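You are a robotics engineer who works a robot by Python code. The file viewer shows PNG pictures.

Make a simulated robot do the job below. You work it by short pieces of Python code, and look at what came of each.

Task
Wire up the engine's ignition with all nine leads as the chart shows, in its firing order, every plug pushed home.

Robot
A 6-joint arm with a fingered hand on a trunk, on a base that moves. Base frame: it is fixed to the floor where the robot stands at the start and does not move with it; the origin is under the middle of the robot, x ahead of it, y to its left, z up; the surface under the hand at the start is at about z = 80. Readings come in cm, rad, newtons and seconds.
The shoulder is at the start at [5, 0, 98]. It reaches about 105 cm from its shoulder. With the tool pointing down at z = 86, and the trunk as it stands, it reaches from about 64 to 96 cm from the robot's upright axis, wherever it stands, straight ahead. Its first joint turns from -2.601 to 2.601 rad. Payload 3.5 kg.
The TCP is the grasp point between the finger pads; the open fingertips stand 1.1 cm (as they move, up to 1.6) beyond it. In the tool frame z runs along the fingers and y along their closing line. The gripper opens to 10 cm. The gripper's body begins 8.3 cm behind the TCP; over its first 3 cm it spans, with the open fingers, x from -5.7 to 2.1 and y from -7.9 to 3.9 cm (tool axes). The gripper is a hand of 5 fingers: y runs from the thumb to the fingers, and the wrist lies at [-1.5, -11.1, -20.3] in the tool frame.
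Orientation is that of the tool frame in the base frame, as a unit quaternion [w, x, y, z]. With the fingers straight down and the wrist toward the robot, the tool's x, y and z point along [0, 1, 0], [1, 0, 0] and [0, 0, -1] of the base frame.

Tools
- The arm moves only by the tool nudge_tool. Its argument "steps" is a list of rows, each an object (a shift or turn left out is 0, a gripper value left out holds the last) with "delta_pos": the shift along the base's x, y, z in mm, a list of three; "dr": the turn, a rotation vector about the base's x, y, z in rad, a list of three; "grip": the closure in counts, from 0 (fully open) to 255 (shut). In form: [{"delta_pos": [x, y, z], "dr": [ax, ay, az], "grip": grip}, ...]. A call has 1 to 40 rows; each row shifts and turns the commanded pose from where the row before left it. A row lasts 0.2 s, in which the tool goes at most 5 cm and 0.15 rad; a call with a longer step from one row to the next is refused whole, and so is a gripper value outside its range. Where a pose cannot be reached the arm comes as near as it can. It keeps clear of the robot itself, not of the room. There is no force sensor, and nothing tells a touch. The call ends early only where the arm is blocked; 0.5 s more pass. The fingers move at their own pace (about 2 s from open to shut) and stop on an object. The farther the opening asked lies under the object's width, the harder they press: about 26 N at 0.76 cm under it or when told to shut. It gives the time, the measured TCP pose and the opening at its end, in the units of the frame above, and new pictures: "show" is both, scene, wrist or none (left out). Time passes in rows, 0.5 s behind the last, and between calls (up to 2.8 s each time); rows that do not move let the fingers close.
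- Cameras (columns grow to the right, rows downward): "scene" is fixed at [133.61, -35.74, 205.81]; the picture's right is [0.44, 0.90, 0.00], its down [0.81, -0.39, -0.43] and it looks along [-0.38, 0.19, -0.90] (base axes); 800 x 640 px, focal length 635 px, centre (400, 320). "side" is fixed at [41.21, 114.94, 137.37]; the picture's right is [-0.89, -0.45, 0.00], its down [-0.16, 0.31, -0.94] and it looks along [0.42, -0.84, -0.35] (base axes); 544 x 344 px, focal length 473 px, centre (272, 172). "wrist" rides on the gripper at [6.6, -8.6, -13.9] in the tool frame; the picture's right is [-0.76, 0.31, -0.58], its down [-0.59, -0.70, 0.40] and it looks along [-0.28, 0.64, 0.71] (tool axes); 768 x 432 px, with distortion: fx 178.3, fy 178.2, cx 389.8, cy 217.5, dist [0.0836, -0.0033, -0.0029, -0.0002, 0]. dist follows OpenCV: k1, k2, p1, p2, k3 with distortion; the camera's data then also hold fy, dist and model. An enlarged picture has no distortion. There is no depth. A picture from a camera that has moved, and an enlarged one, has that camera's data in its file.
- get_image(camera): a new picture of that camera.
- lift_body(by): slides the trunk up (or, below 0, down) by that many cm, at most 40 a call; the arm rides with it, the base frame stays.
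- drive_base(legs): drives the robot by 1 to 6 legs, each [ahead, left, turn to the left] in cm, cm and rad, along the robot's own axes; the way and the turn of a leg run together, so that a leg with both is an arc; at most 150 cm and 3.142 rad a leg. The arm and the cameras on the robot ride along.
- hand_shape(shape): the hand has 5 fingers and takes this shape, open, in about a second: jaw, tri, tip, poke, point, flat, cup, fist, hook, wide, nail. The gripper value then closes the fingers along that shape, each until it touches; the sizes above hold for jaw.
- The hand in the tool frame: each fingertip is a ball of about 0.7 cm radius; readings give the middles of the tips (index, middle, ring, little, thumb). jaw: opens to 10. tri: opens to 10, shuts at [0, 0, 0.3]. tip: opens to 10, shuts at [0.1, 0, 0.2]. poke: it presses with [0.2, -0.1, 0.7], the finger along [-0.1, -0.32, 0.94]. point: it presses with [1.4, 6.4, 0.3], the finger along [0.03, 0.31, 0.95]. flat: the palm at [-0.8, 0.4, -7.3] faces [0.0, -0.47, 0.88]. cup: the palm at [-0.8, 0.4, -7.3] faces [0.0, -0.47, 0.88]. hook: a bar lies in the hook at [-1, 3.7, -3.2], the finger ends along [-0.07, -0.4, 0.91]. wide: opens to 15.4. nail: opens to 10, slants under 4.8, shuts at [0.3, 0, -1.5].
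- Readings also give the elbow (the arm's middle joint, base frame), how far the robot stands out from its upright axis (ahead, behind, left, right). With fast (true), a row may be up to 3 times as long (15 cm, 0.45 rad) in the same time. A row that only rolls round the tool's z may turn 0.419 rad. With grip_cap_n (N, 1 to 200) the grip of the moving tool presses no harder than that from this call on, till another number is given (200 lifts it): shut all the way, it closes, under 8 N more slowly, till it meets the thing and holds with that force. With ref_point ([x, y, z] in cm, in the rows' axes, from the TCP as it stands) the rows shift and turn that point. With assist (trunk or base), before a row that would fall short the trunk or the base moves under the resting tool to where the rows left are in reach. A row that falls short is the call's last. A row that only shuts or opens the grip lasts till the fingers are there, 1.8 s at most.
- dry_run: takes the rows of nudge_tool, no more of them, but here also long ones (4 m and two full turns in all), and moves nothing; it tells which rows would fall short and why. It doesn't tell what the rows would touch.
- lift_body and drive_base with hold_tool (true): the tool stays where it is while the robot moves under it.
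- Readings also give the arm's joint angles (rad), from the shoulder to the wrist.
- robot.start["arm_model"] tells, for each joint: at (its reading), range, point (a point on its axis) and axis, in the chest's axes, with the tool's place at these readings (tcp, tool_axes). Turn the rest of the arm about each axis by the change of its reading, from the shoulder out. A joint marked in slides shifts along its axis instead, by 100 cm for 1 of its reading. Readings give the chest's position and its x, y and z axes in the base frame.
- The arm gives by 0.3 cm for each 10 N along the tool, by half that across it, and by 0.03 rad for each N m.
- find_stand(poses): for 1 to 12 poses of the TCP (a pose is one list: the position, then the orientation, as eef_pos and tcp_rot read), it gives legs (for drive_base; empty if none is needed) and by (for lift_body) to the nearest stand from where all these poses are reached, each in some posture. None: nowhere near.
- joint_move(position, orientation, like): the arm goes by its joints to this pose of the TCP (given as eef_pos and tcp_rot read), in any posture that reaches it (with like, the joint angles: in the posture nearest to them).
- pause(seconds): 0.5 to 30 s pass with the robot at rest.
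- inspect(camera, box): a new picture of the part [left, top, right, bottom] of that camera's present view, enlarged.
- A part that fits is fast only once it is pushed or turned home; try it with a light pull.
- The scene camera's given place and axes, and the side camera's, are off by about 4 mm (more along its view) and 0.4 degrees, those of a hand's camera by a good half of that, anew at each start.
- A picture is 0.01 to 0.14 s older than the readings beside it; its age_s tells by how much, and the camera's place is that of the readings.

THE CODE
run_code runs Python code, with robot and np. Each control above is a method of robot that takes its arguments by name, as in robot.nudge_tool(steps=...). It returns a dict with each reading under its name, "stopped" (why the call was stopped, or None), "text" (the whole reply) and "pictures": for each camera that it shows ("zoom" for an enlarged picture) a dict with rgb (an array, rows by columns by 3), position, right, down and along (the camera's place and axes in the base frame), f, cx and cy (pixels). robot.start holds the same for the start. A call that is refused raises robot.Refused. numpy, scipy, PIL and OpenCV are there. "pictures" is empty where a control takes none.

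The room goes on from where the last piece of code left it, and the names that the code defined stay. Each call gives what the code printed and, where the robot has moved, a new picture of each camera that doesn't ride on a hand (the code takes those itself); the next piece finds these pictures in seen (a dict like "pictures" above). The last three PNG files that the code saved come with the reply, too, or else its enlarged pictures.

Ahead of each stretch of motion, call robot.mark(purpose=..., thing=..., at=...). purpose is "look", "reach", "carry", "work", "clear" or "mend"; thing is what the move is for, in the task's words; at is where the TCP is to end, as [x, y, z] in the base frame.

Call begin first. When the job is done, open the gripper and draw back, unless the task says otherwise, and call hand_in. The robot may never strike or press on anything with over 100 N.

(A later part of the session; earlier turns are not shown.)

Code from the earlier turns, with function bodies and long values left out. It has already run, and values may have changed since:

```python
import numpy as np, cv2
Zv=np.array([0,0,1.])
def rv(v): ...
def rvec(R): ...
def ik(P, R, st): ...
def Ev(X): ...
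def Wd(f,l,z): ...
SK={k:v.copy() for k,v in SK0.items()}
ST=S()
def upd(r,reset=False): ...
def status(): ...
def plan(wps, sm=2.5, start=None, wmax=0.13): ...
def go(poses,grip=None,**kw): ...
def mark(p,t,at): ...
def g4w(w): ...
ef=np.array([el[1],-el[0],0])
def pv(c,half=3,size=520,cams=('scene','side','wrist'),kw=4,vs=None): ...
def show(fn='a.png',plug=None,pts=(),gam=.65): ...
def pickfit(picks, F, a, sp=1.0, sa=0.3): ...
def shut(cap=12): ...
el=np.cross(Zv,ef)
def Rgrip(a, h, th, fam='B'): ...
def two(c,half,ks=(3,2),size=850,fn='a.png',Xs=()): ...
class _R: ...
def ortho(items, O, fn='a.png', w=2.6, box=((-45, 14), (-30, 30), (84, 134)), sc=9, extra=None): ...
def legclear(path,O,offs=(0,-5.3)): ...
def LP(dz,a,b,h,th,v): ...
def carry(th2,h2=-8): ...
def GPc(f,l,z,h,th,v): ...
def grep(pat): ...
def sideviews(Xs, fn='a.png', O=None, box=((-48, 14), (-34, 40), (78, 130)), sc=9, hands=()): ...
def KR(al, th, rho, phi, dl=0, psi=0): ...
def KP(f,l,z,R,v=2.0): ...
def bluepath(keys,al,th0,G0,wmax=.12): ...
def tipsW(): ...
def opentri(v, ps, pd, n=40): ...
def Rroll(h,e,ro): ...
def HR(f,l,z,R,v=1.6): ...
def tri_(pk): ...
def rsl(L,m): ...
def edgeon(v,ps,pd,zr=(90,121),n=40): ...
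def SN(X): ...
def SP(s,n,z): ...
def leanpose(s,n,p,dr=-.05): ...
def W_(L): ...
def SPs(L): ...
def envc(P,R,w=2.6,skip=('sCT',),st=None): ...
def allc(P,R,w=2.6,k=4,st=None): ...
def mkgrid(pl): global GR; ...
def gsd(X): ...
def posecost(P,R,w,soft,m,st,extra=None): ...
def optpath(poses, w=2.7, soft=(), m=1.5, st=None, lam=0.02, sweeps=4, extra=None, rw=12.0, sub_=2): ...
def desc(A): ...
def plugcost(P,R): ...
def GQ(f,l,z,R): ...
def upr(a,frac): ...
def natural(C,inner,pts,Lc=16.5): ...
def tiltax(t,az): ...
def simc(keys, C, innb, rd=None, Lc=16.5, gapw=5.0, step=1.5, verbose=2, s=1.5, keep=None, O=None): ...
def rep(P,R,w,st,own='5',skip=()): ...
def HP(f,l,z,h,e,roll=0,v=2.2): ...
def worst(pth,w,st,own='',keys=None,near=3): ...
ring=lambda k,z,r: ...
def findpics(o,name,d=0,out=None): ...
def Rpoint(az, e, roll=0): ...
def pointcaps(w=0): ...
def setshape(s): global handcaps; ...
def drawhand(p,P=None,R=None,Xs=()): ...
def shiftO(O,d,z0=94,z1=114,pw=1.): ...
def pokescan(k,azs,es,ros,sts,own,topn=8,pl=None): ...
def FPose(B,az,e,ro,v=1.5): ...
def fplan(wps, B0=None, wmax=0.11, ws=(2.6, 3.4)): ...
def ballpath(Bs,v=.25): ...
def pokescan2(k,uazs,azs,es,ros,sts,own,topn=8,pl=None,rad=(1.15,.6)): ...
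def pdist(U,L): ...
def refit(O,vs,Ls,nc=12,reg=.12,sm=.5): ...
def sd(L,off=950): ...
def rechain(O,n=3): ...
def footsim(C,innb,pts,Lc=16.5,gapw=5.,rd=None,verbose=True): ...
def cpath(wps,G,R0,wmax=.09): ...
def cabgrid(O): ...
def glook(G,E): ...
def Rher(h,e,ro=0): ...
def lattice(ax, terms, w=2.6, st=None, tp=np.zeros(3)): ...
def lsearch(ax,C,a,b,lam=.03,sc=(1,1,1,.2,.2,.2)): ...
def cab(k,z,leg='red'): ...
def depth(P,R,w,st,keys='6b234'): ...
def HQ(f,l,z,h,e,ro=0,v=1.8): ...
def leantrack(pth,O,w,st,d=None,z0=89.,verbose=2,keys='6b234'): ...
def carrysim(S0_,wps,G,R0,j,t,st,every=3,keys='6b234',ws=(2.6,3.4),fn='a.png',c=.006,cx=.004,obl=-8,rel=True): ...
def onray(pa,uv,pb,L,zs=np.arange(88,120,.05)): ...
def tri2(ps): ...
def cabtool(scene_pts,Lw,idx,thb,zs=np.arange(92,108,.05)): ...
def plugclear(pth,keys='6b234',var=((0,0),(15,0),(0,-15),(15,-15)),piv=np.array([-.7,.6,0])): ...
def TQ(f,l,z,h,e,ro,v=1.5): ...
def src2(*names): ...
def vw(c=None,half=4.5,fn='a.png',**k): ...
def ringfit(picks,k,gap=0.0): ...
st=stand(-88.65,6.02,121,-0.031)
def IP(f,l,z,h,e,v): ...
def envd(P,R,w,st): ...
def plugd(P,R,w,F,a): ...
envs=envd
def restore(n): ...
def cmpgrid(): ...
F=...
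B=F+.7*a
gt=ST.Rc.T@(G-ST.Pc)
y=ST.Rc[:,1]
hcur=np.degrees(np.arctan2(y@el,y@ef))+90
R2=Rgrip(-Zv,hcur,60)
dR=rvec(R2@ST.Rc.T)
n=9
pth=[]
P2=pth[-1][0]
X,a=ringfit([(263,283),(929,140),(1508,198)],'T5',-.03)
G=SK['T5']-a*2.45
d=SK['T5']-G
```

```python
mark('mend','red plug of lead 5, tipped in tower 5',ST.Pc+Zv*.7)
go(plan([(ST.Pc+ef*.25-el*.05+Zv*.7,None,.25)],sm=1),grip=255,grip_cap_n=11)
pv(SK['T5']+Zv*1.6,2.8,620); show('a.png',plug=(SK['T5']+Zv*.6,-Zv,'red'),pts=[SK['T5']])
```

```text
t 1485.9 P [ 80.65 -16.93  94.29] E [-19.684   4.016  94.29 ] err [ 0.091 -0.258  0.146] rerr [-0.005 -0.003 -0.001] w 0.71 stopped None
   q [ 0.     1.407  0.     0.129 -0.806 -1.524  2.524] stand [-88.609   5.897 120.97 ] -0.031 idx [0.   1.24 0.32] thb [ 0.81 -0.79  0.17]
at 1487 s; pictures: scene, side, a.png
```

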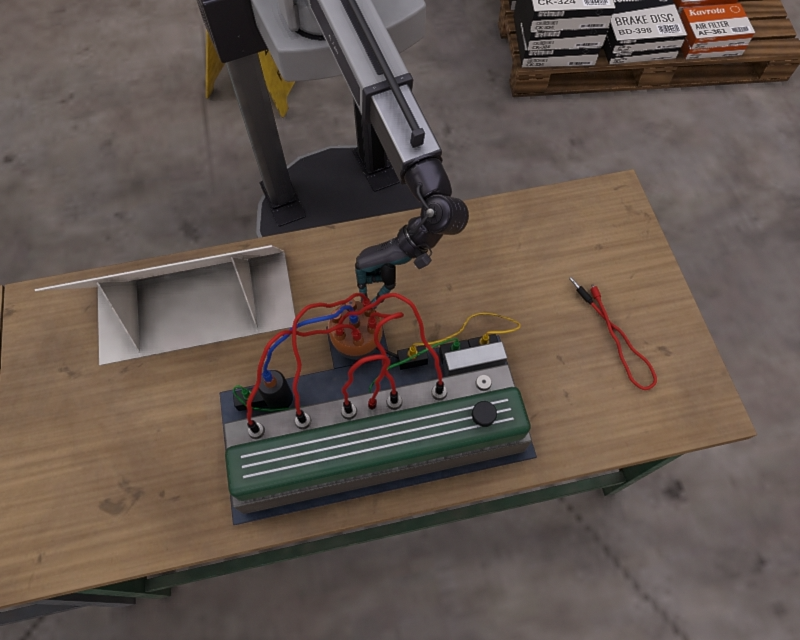

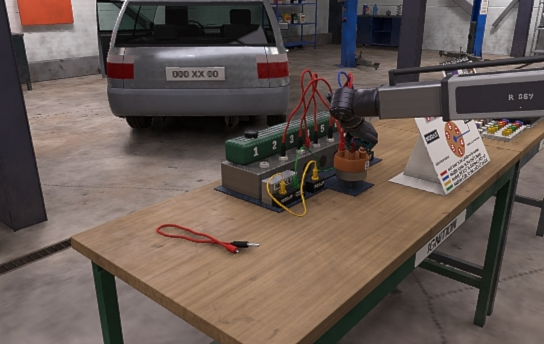

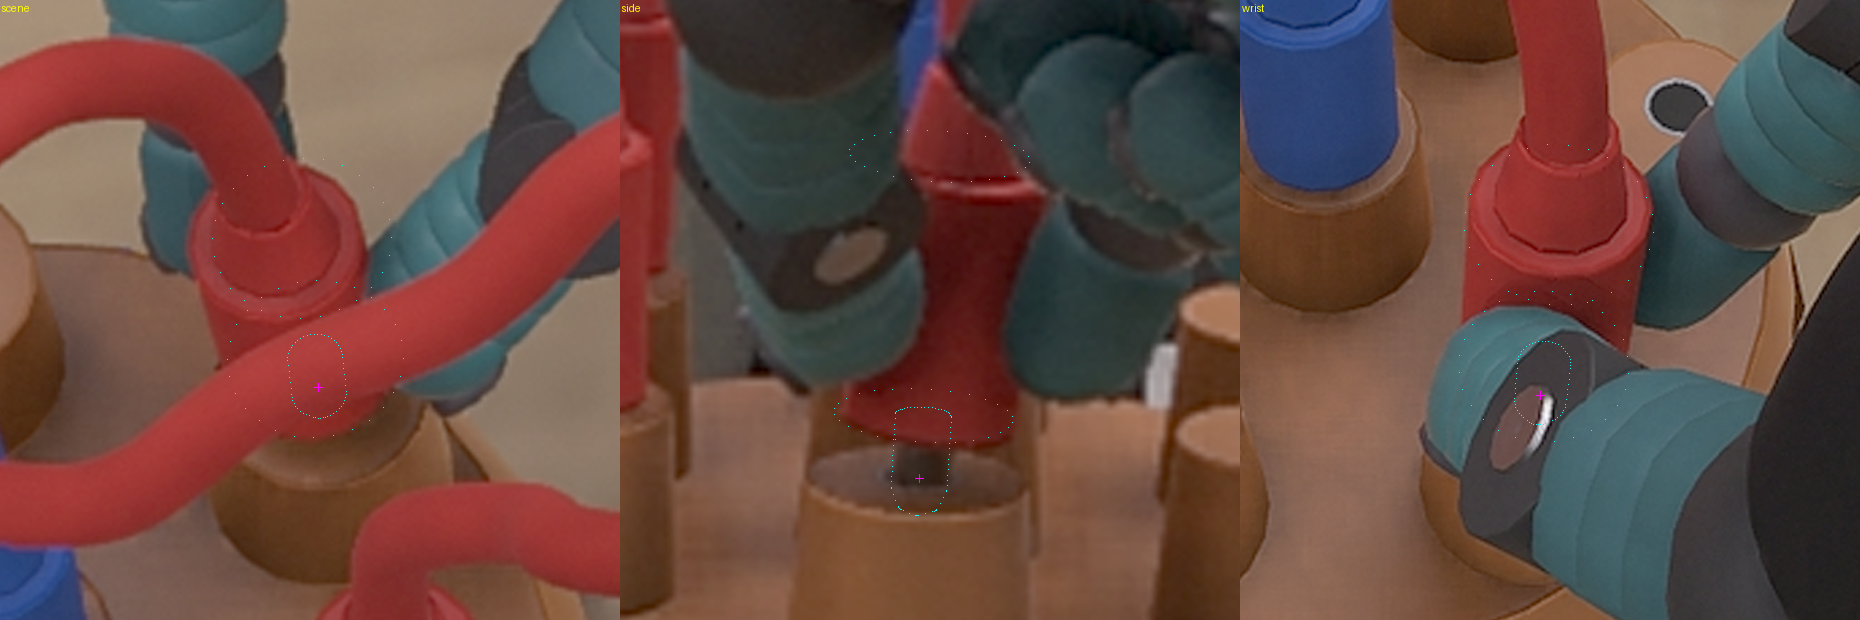

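```python
X,a=ringfit([(273,243),(962,170),(1558,212)],'T5',-.25)
mark('work','red plug of lead 5 into tower 5',ST.Pc-Zv*.9)
go(plan([(ST.Pc+ef*.05+el*.13-Zv*.55,None,.15)],sm=1),grip=255,grip_cap_n=14)
pv(SK['T5']+Zv*1.6,2.8,620); show('a.png',plug=(SK['T5'],-Zv,'red'),pts=[SK['T5']])
```

```text
ring [-18.95   3.04  95.36] len 3.12 tilt 5 az -106
t 1488.8 P [ 80.48 -16.56  93.86] E [-19.936   4.336  93.86 ] err [-0.158 -0.003  0.266] rerr [-0.003 -0.002 -0.001] w 0.09 stopped None
   q [-0.003  1.398  0.     0.129 -0.805 -1.52   2.531] stand [-88.632   6.077 121.17 ] -0.031 idx [0.22 0.67 0.23] thb [ 0.29 -0.38  0.17]
at 1489 s; pictures: scene, side, a.png
```

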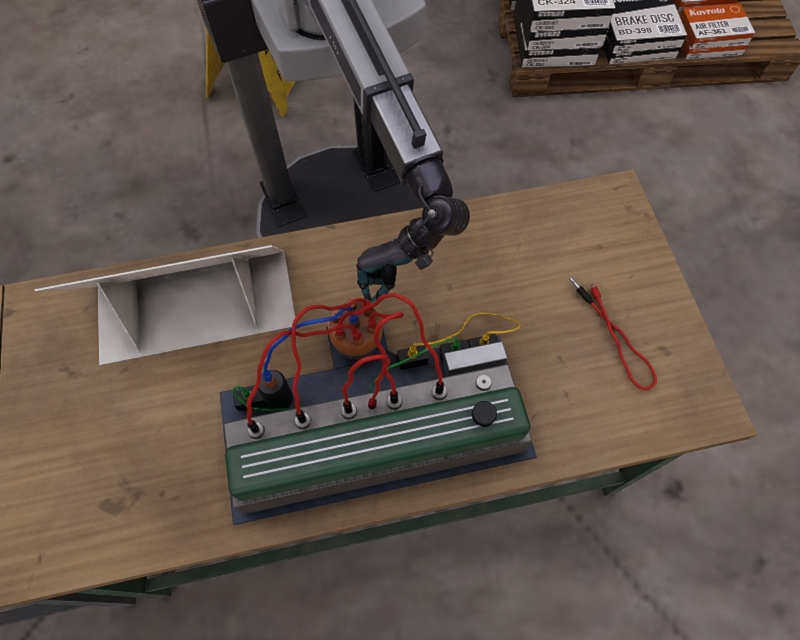

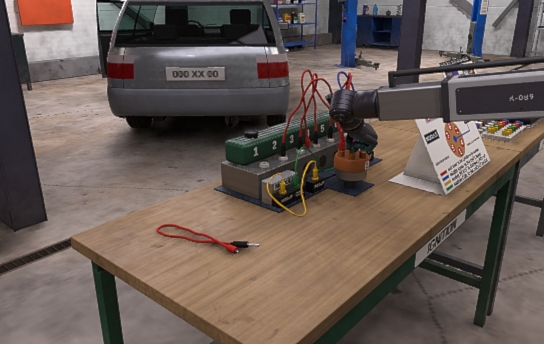

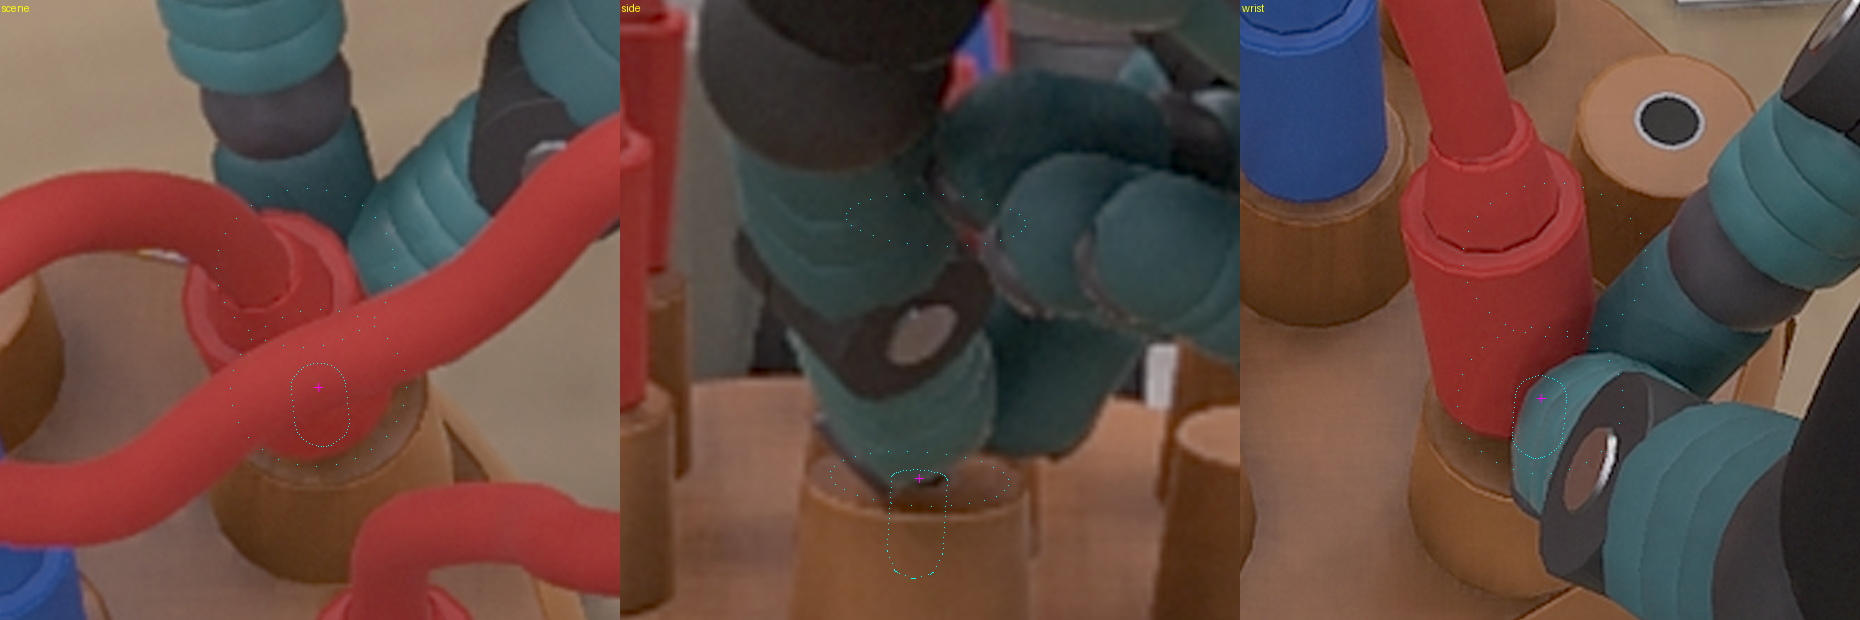

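```python
F,a=pickfit([(-2.35,270,295),(-3.3,252,260),(0,315,372),(-2.35,1495,205),(-3.3,1483,132),(0,1508,372)],SK['T5']+Zv*.45,-Zv); B=F+.7*a
print(np.round(Ev(B)-Ev(SK['T5']),2),np.round(Ev(F)-Ev(SK['T5']),2),'tilt %.0f az %.0f'%(np.degrees(np.arccos(-a[2])),np.degrees(np.arctan2(-a@el,-a@ef))))
X,a=ringfit([(266,290),(1503,197)],'T5',-.25)
print(np.round([Ev(t)[0] for t in tipsW()],2))
show('a.png',plug=(SK['T5']-Zv*.25-.7*a,a,'red'),pts=[SK['T5']]+list(tipsW()))
for hq in (-25,-10,5,20,35):
  for tq in (60,68):
    R=Rgrip(a,hq,tq); P=SK['T5']-Zv*.25-a*2.4-R@np.array([.15,.05,.45]); w1=worst([(P,R)],2.4,st,keys='6b235')
    print(hq,tq,ik(P,R,st)[0][3:].round(2),envs(P,R,2.4,st),envs(P-Zv*.5,R,1.6,st),{k:v_[:2] for k,v_ in w1.items() if v_[0]<2.5})
```

```text
resid [0.06, 0.07, 0.11, 0.05, 0.09, 0.1]
[[ 0.16  0.08 -0.13]] [[ 0.23 -0.02  0.56]] tilt 10 az -54
ring [-18.48   2.9   95.38] len 3.18 tilt 10 az -45
[[-19.82   3.64  93.51]
 [-19.31   4.56  93.59]]
-25 60 [ 0.14 -0.67 -1.56  2.33] 1.2 idx 1.1 idx {'b': (1.9, 'idx'), '3': (2.2, 'thb'), '5': (0.9, 'idx')}
-25 68 [ 0.17 -0.6  -1.64  2.21] 1.2 idx 1.1 idx {'b': (1.8, 'idx'), '3': (2.2, 'thb'), '5': (0.9, 'idx')}
-10 60 [ 0.11 -0.65 -1.35  2.12] 0.7 idx 0.9 idx {'b': (1.4, 'idx'), '5': (0.7, 'idx')}
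-10 68 [ 0.13 -0.59 -1.46  2.01] 0.7 idx 0.9 idx {'b': (1.3, 'idx'), '5': (0.7, 'idx')}
5 60 [ 0.07 -0.58 -1.14  1.89] 0.3 idx 0.6 idx {'b': (0.9, 'idx'), '5': (0.4, 'idx')}
5 68 [ 0.1  -0.54 -1.27  1.77] 0.3 idx 0.5 idx {'b': (0.7, 'idx'), '5': (0.4, 'idx')}
20 60 [ 0.05 -0.43 -0.94  1.58] -0.0 idx 0.2 idx {'b': (0.4, 'idx'), '5': (0.1, 'idx')}
20 68 [ 0.07 -0.43 -1.09  1.5 ] -0.1 idx 0.1 idx {'b': (0.3, 'idx'), '5': (0.1, 'idx')}
35 60 [ 0.04 -0.18 -0.8   1.17] -0.2 idx -0.2 idx {'b': (-0.0, 'idx'), '3': (2.2, 'idx'), '5': (-0.1, 'idx')}
35 68 [ 0.06 -0.25 -0.94  1.15] -0.2 idx -0.2 idx {'b': (-0.1, 'idx'), '3': (2.2, 'idx'), '5': (-0.1, 'idx')}
at 1489 s; pictures: a.png
```

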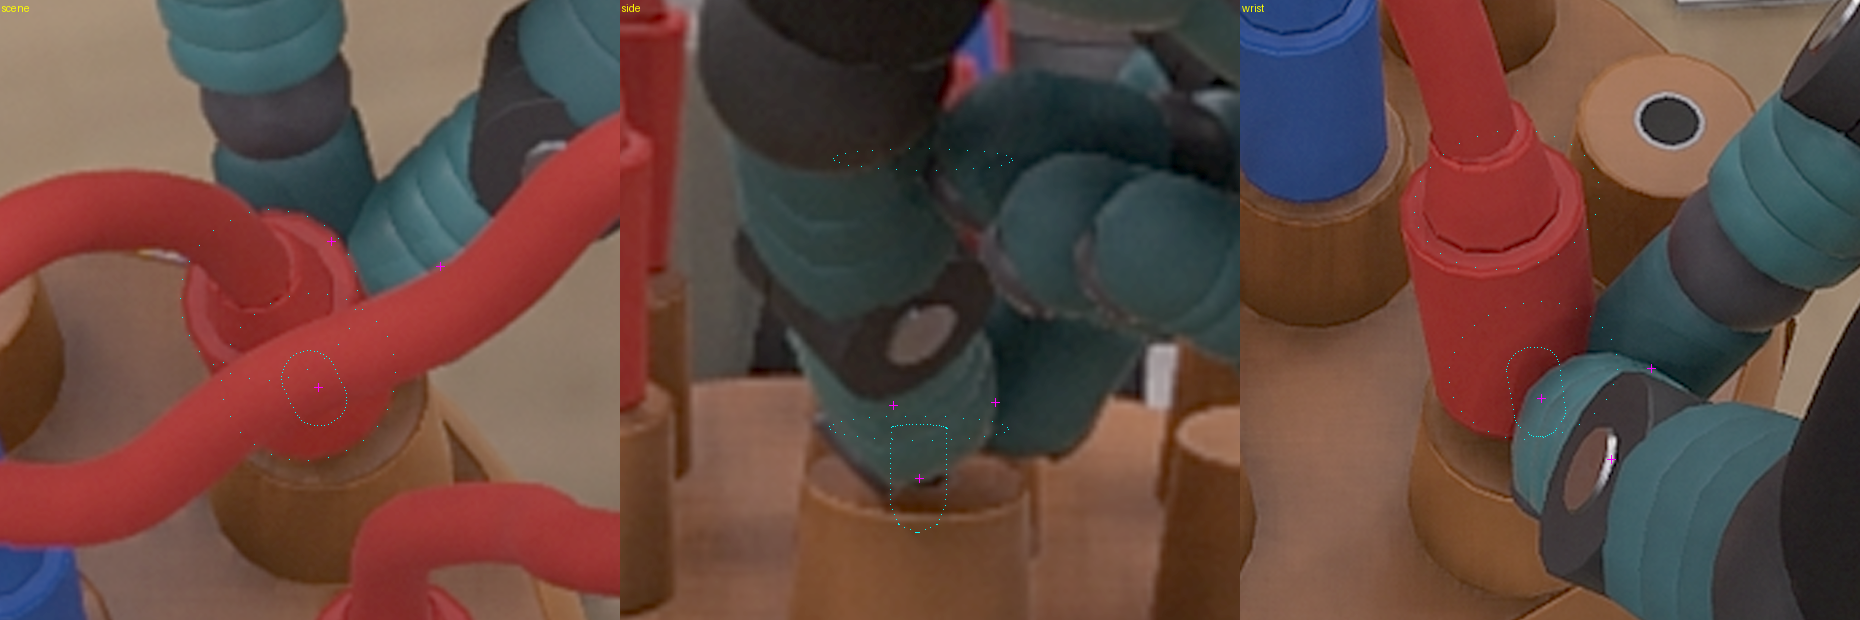

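```python
a5=a; F5=SK['T5']-Zv*.22-.7*a
R=Rgrip(a5,-15,62); P=F5-1.7*a5-R@np.array([.08,.04,.5])
Pm=ST.Pc+Zv*1.0-ST.Rc[:,0]*.1
pth=plan([(ST.Pc+Zv*.35-ST.Rc[:,0]*.12,None,.15),(Pm,None,.4),(P-R[:,0]*.6+Zv*.2,R,.45),(P,R,.3)],sm=1.5,wmax=.08)
print(len(pth),[plugd(P_,R_,2.5,F5,a5)[0] for P_,R_ in pth])
mark('mend','red plug of lead 5: fresh pinch',P)
go(pth,grip=g4w(2.5))
pv(SK['T5']+Zv*1.9,3,620); show('a.png',plug=(F5,a5,'red'),pts=[SK['T5']]+list(tipsW()))
```

```text
11 [0.32, 0.36, 0.4, 0.43, 0.39, 0.33, 0.34, 0.41, 0.42, 0.38, 0.37]
t 1492.1 P [ 81.3  -18.27  95.18] E [-18.739   2.866  95.18 ] err [ 0.026 -0.204  0.091] rerr [-0.001 -0.002 -0.   ] w 2.51 stopped None
   q [ 0.087  1.464  0.     0.124 -0.642 -1.443  2.161] stand [-88.586   6.057 121.15 ] -0.031 idx [-0.02  2.03  0.45] thb [-0.06 -2.16  0.3 ]
at 1492 s; pictures: scene, side, a.png
```

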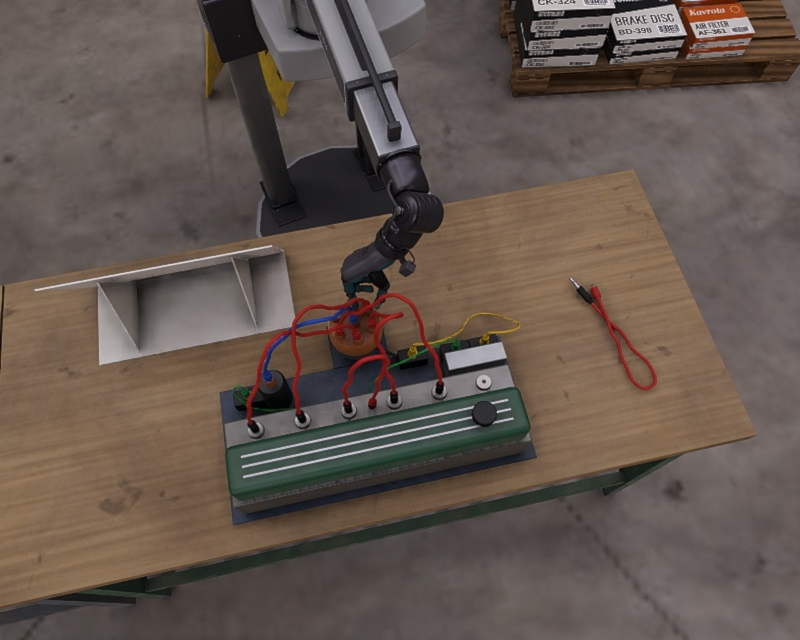

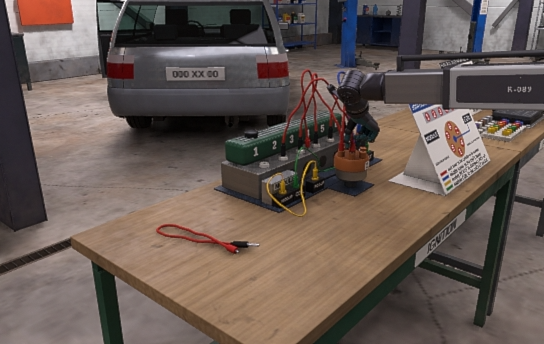

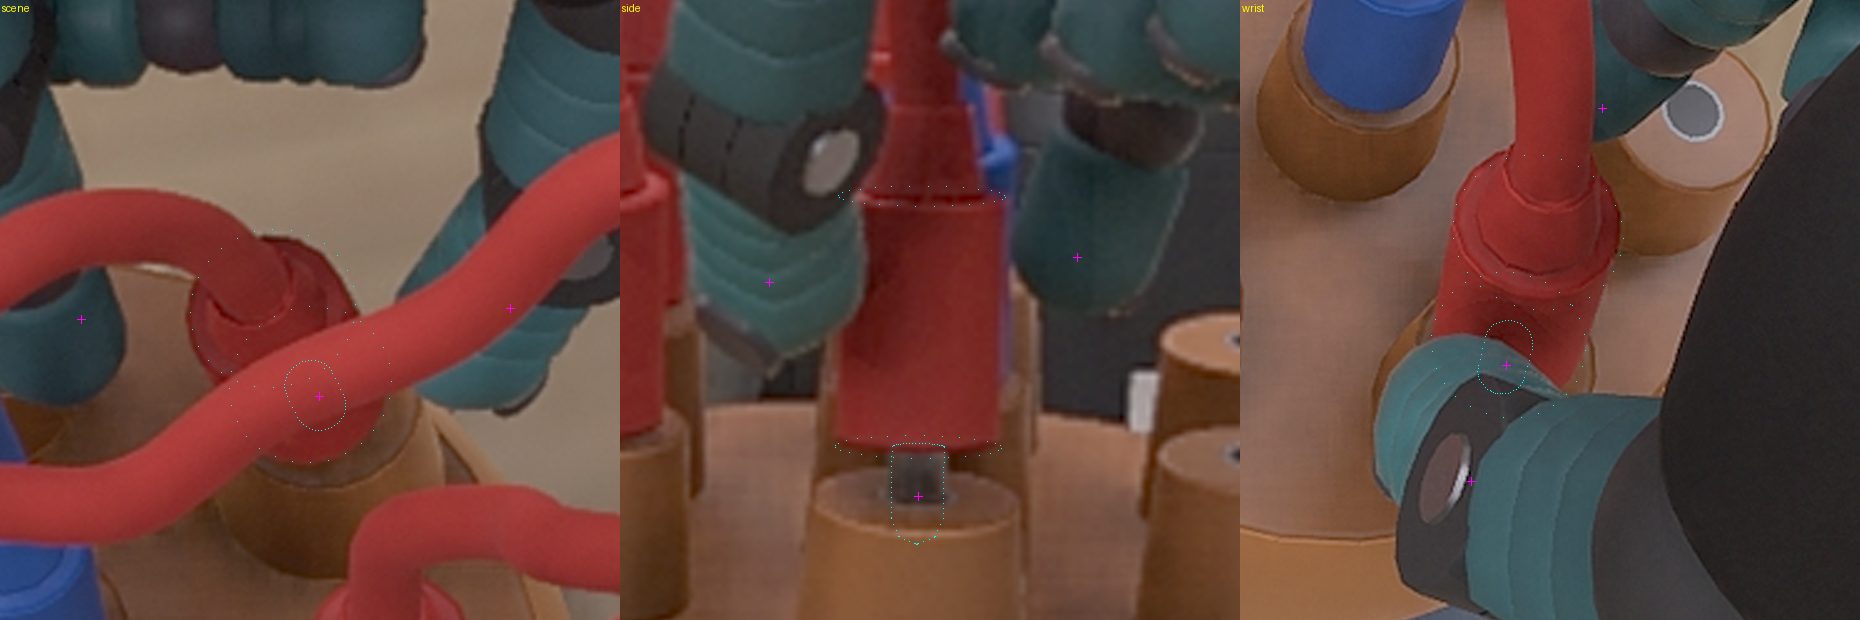

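```python
I=tri2([(58,338),(1080,250)]); T=tri2([(478,342),(778,290)]); M=(I+T)/2
s_=(F5-M)@a5; C=F5-s_*a5; print('s',s_.round(2),'plug rel mid (tool)',(ST.Rc.T@(C-M)).round(2),(ST.Rc.T@(I-ST.Pc)).round(2),(ST.Rc.T@(T-ST.Pc)).round(2))
```

```text
s 1.69 plug rel mid (tool) [-0.06 -0.17 -0.03] [0.17 2.25 0.52] [ 0.12 -1.82  0.56]
at 1492 s; pictures: none, as the robot has not moved
```

```python
go([(ST.Pc+ST.Rc@np.array([.08,-.15,0]),ST.Rc)])
shut(12)
B=F5+.7*a5; Bt=ST.Rc.T@(B-ST.Pc); pth=[]
for u in (.2,.5,.8,1):
    R=upr(a5,u)@ST.Rc; pth.append((B-Zv*.1*u-R@Bt,R))
mark('work','red plug of lead 5 into tower 5',pth[-1][0]-Zv*.5)
go(pth)
pv(SK['T5']+Zv*1.6,2.8,620); show('a.png',plug=(SK['T5']+Zv*.4,-Zv,'red'),pts=[SK['T5']])
```

```text
t 1492.5 P [ 81.41 -18.36  95.3 ] E [-18.611   2.804  95.3  ] err [-0.001 -0.386  0.172] rerr [-0.001 -0.002 -0.   ] w 2.51 stopped None
   q [ 0.086  1.468  0.     0.124 -0.642 -1.447  2.161] stand [-88.586   6.057 121.15 ] -0.031 idx [-0.02  2.03  0.45] thb [-0.06 -2.16  0.3 ]
t 1494.6 P [ 81.4  -18.15  95.38] E [-18.67    3.006  95.38 ] err [-0.011 -0.176  0.252] rerr [-0.001 -0.002 -0.   ] w 2.27 stopped None
   q [ 0.086  1.466  0.     0.126 -0.641 -1.445  2.161] stand [-88.576   6.1   121.15 ] -0.031 idx [0.13 1.41 0.35] thb [-0.01 -1.22  0.13]
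t 1495.9 P [ 81.28 -17.9   95.22] E [-18.845   3.221  95.22 ] err [ 0.135 -0.354  0.2  ] rerr [ 0.005 -0.002  0.001] w 2.27 stopped None
   q [ 0.035  1.422  0.     0.106 -0.798 -1.375  2.313] stand [-88.586   6.057 121.16 ] -0.031 idx [0.11 1.45 0.24] thb [ 0.14 -1.    0.05]
at 1496 s; pictures: scene, side, a.png
```

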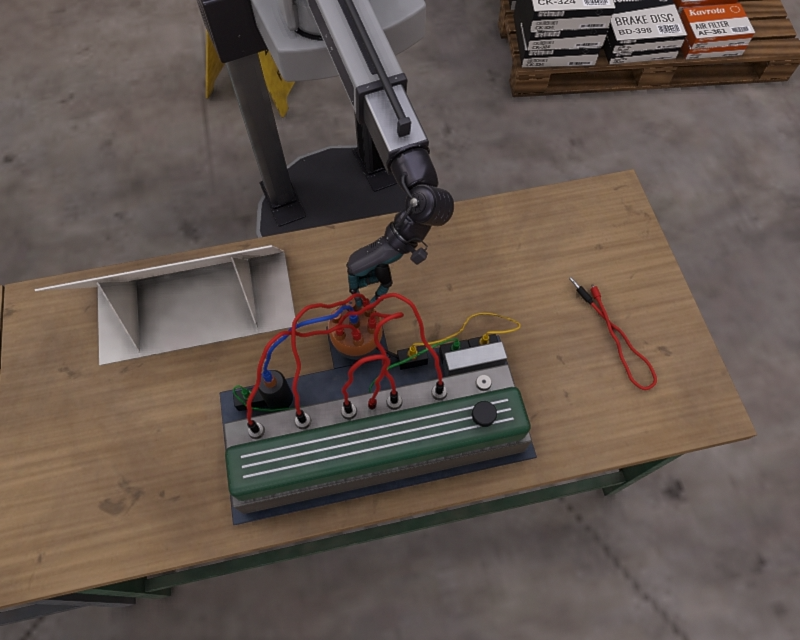

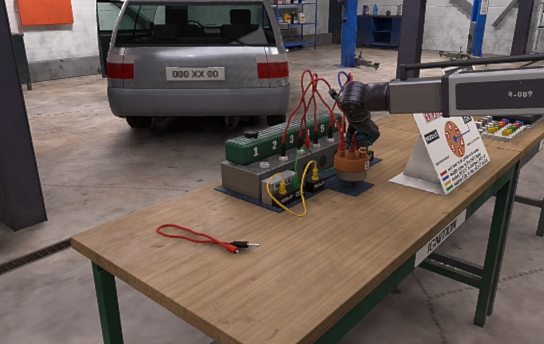

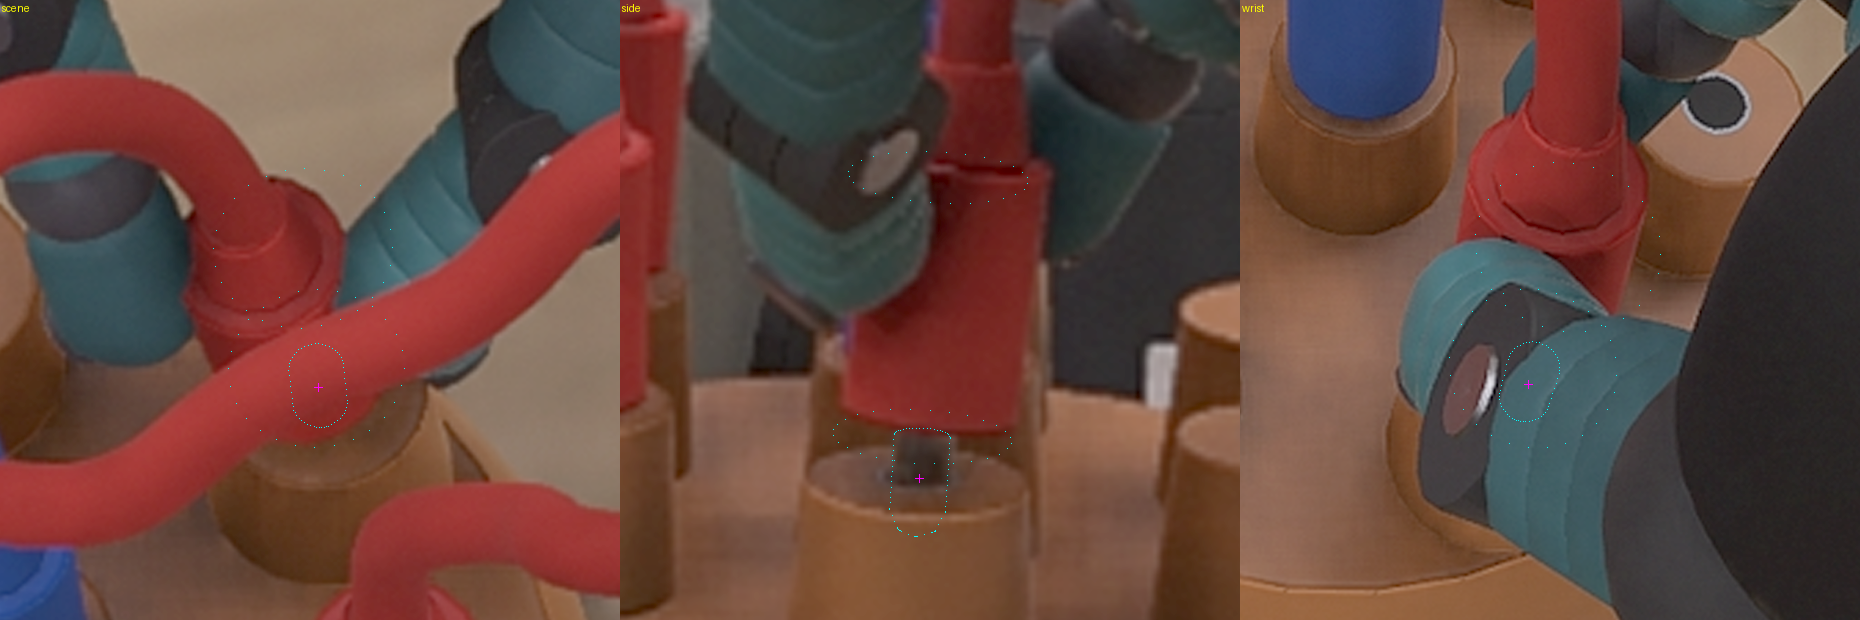

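```python
X,a=ringfit([(262,254),(958,168),(1555,180)],'T5',-.2)
d=a*2.6; d[2]=0; print(np.round([d@ef,d@el],2))
go(plan([(ST.Pc+d*1.1-Zv*.1,None,.15),(ST.Pc+d*1.15-Zv*.65,None,.15)],sm=1),grip=255,grip_cap_n=20)
pv(SK['T5']+Zv*1.6,2.8,620); show('a.png',plug=(SK['T5'],-Zv,'red'),pts=[SK['T5']])
```

```text
ring [-18.8    2.83  95.39] len 3.13 tilt 9 az -80
[-0.07  0.38]
t 1497.7 P [ 81.23 -17.37  94.9 ] E [-19.018   3.724  94.9  ] err [ 0.06  -0.268  0.53 ] rerr [-0.002 -0.005  0.002] w 1.83 stopped None
   q [ 0.028  1.415  0.     0.106 -0.803 -1.377  2.325] stand [-88.695   6.041 121.05 ] -0.031 idx [0.35 1.48 0.29] thb [ 0.07 -0.92  0.15]
at 1498 s; pictures: scene, side, a.png
```

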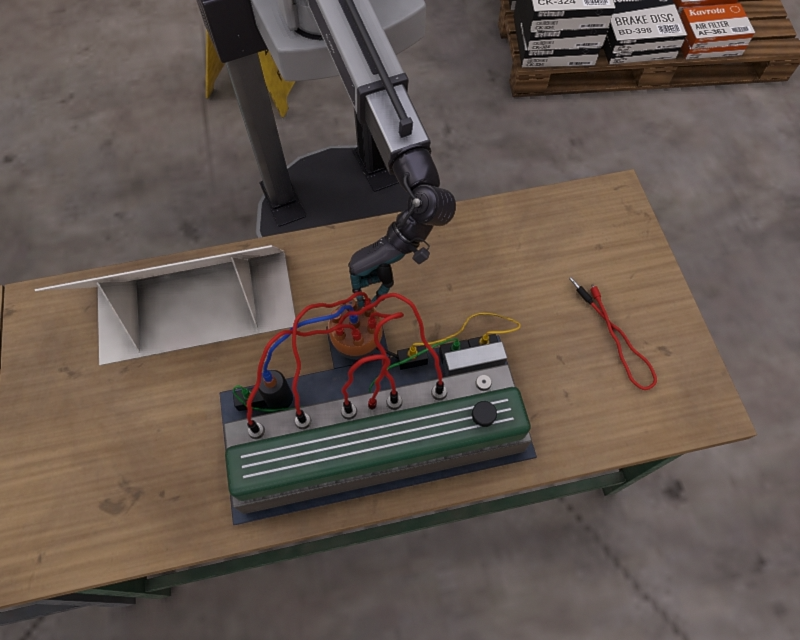

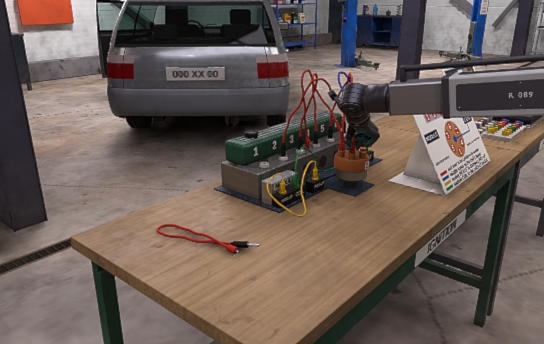

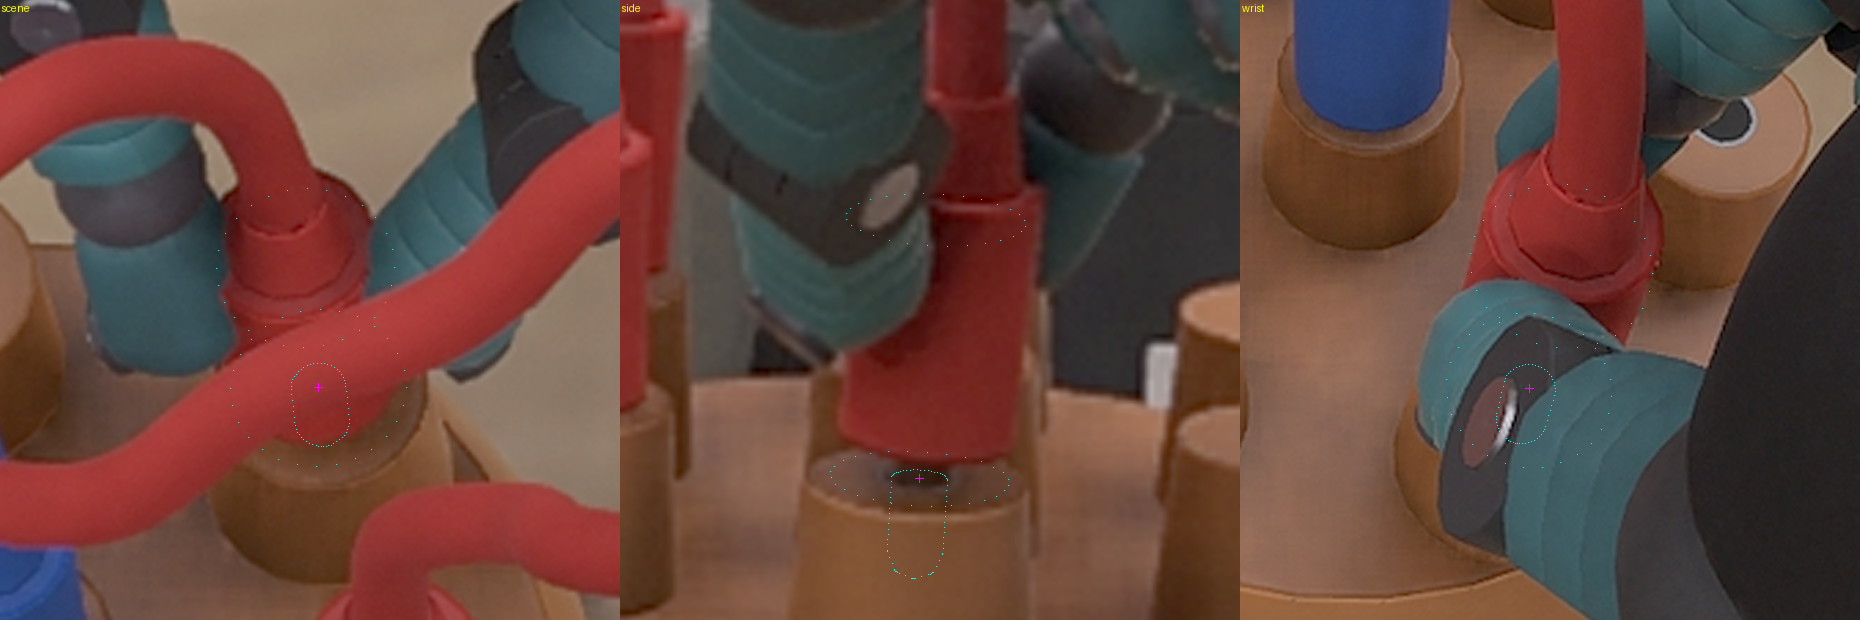

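```python
go(plan([(ST.Pc+ef*.14+el*.1-Zv*.5,None,.15)],sm=1),grip=255,grip_cap_n=26)
pv(SK['T5']+Zv*1.6,2.8,620); show('a.png',plug=(SK['T5'],-Zv,'red'),pts=[SK['T5']])
```

```text
t 1498.8 P [ 81.32 -17.44  94.45] E [-18.914   3.677  94.45 ] err [-0.01  -0.402  0.58 ] rerr [-0.005 -0.004 -0.003] w 1.88 stopped None
   q [ 0.026  1.408  0.     0.11  -0.808 -1.374  2.334] stand [-88.712   6.027 121.05 ] -0.031 idx [0.19 1.56 0.35] thb [ 0.19 -0.87  0.17]
at 1499 s; pictures: scene, side, a.png
```

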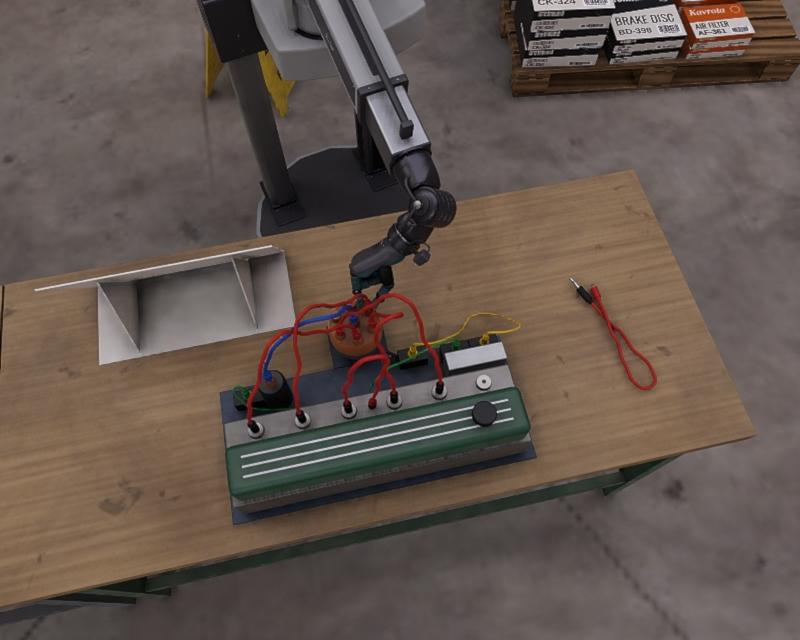

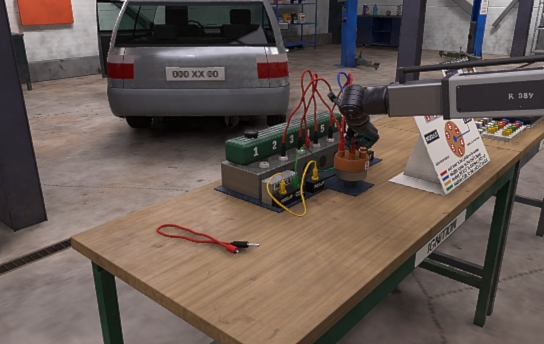

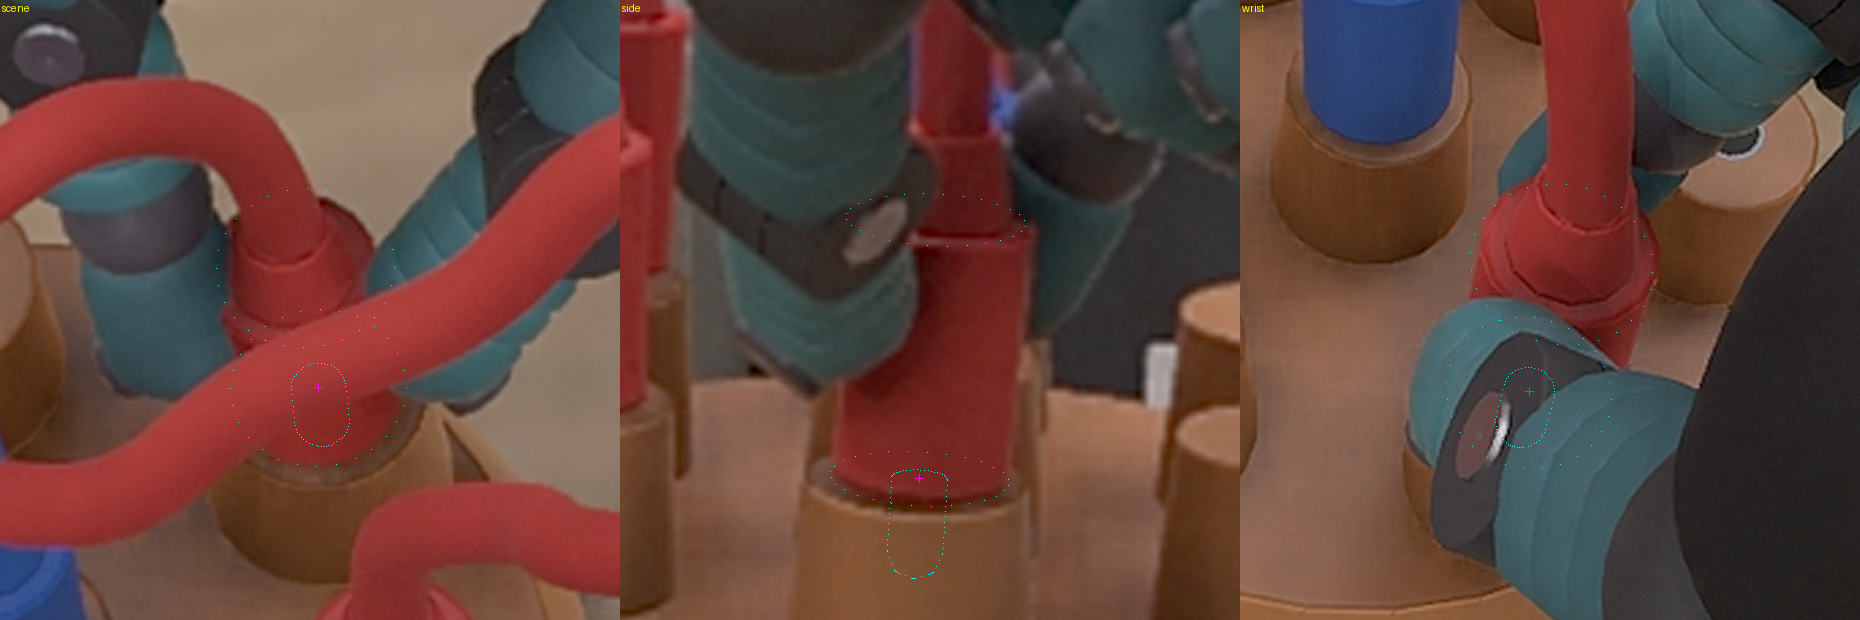

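```python
Pp=ST.Pc-Zv*.2
go([(ST.Pc-Zv*.1,ST.Rc),(Pp,ST.Rc)])
v0=pv(SK['T5']+Zv*1.2,2.2,620,cams=('side',))[0]
go(plan([(Pp+Zv*1.2,None,.25)],sm=1))
v1=pv(SK['T5']+Zv*1.2,2.2,620,cams=('side',))[0]
ST.pv=[v0,v1]; show('a.png',plug=(SK['T5'],-Zv,'red'))
```

```text
t 1499.5 P [ 81.5  -17.45  94.5 ] E [-18.736   3.71   94.5  ] err [ 0.17  -0.412  0.83 ] rerr [-0.011 -0.005 -0.   ] w 1.81 stopped None
   q [ 0.023  1.405  0.     0.11  -0.812 -1.372  2.335] stand [-88.741   6.019 121.05 ] -0.031 idx [0.19 1.56 0.35] thb [ 0.21 -0.77  0.  ]
t 1500.8 P [ 81.53 -17.3   94.68] E [-18.742   3.863  94.68 ] err [ 0.2   -0.262 -0.19 ] rerr [-0.     0.001 -0.002] w 1.69 stopped None
   q [ 0.026  1.415  0.     0.11  -0.801 -1.381  2.325] stand [-88.439   5.959 121.05 ] -0.031 idx [0.12 1.54 0.29] thb [-0.08 -0.78  0.15]
at 1501 s; pictures: scene, side, a.png
```

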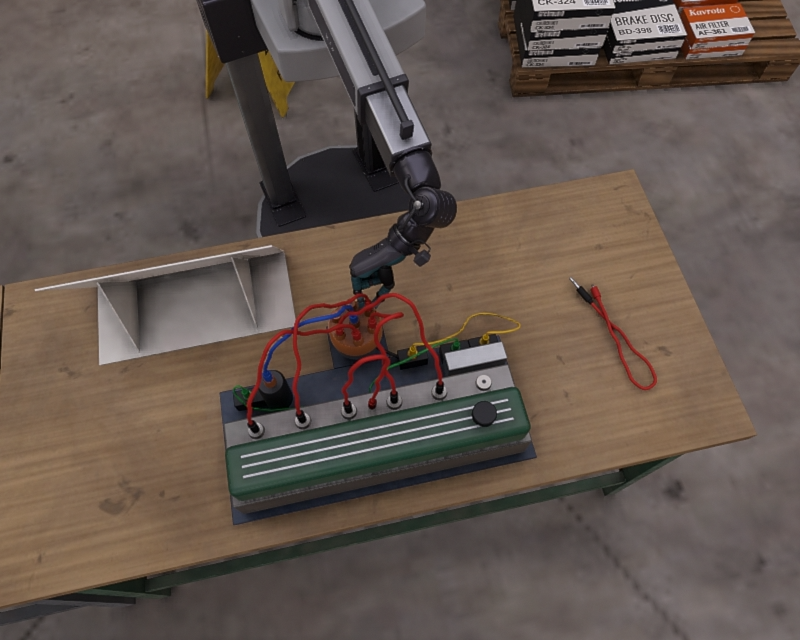

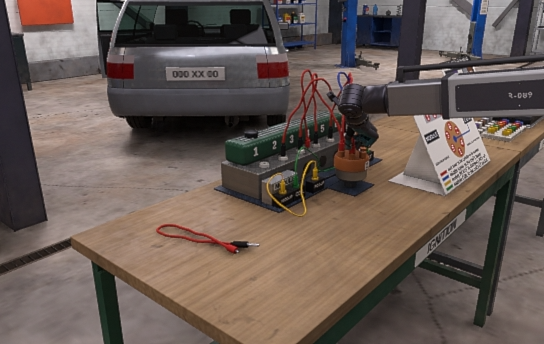

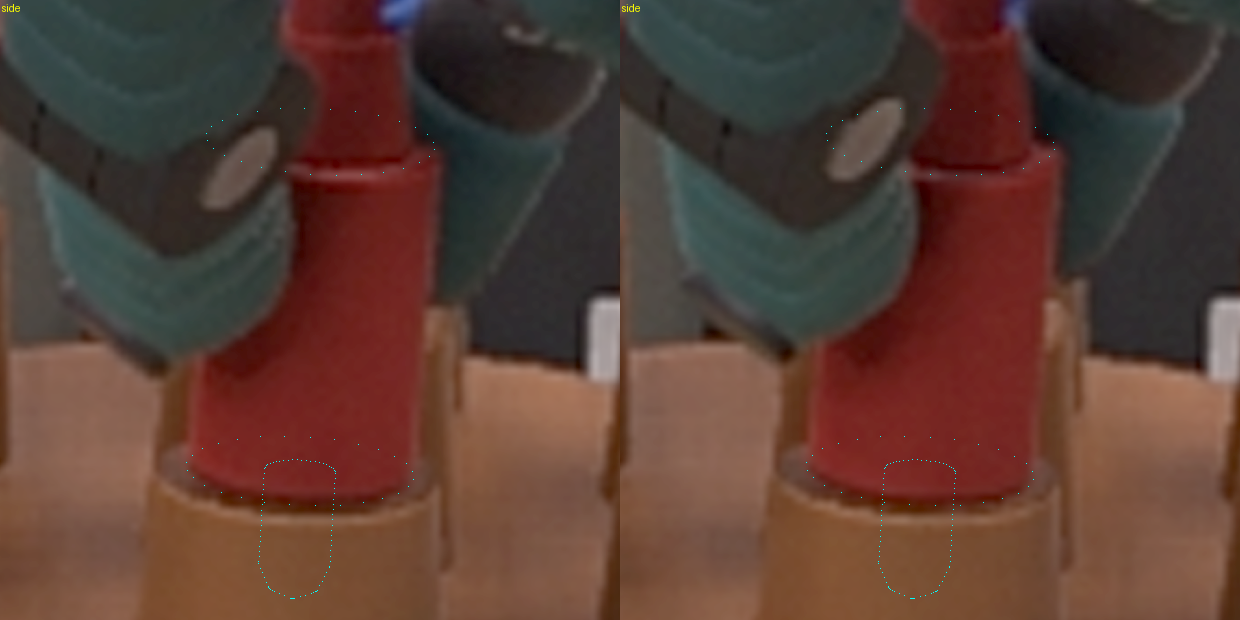

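```python
go([(ST.Pc-Zv*.25,ST.Rc),(ST.Pc-Zv*.45,ST.Rc)])
mark('clear','red plug of lead 5',ST.Pc+Zv*4-ST.Rc[:,0]*2)
r=robot.nudge_tool(steps=[{'grip':g4w(2.6)},{}]); upd(r); status()
ST.plugged=ST.plugged+['T5']
v=two(Wd(-9,-3,104),20,ks=(2,1),size=900,fn='a.png')
pv(SK['T5']+Zv*1.6,3.8,620); show('b.png')
```

```text
t 1501.3 P [ 81.43 -17.3   94.6 ] E [-18.84    3.839  94.6  ] err [ 0.1   -0.262  0.18 ] rerr [-0.004 -0.002  0.001] w 1.7 stopped None
   q [ 0.026  1.412  0.     0.108 -0.803 -1.375  2.328] stand [-88.48    5.959 121.09 ] -0.031 idx [0.12 1.54 0.29] thb [ 0.06 -0.86  0.09]
t 1503.0 P [ 81.46 -17.17  94.43] E [-18.841   3.973  94.43 ] err [ 0.13  -0.132  0.01 ] rerr [ 0.003 -0.002  0.001] w 2.95 stopped None
   q [ 0.024  1.41   0.     0.108 -0.798 -1.375  2.328] stand [-88.591   6.035 121.04 ] -0.031 idx [0.07 1.94 0.29] thb [ 0.06 -1.23  0.08]
at 1503 s; pictures: scene, side, a.png, b.png
```

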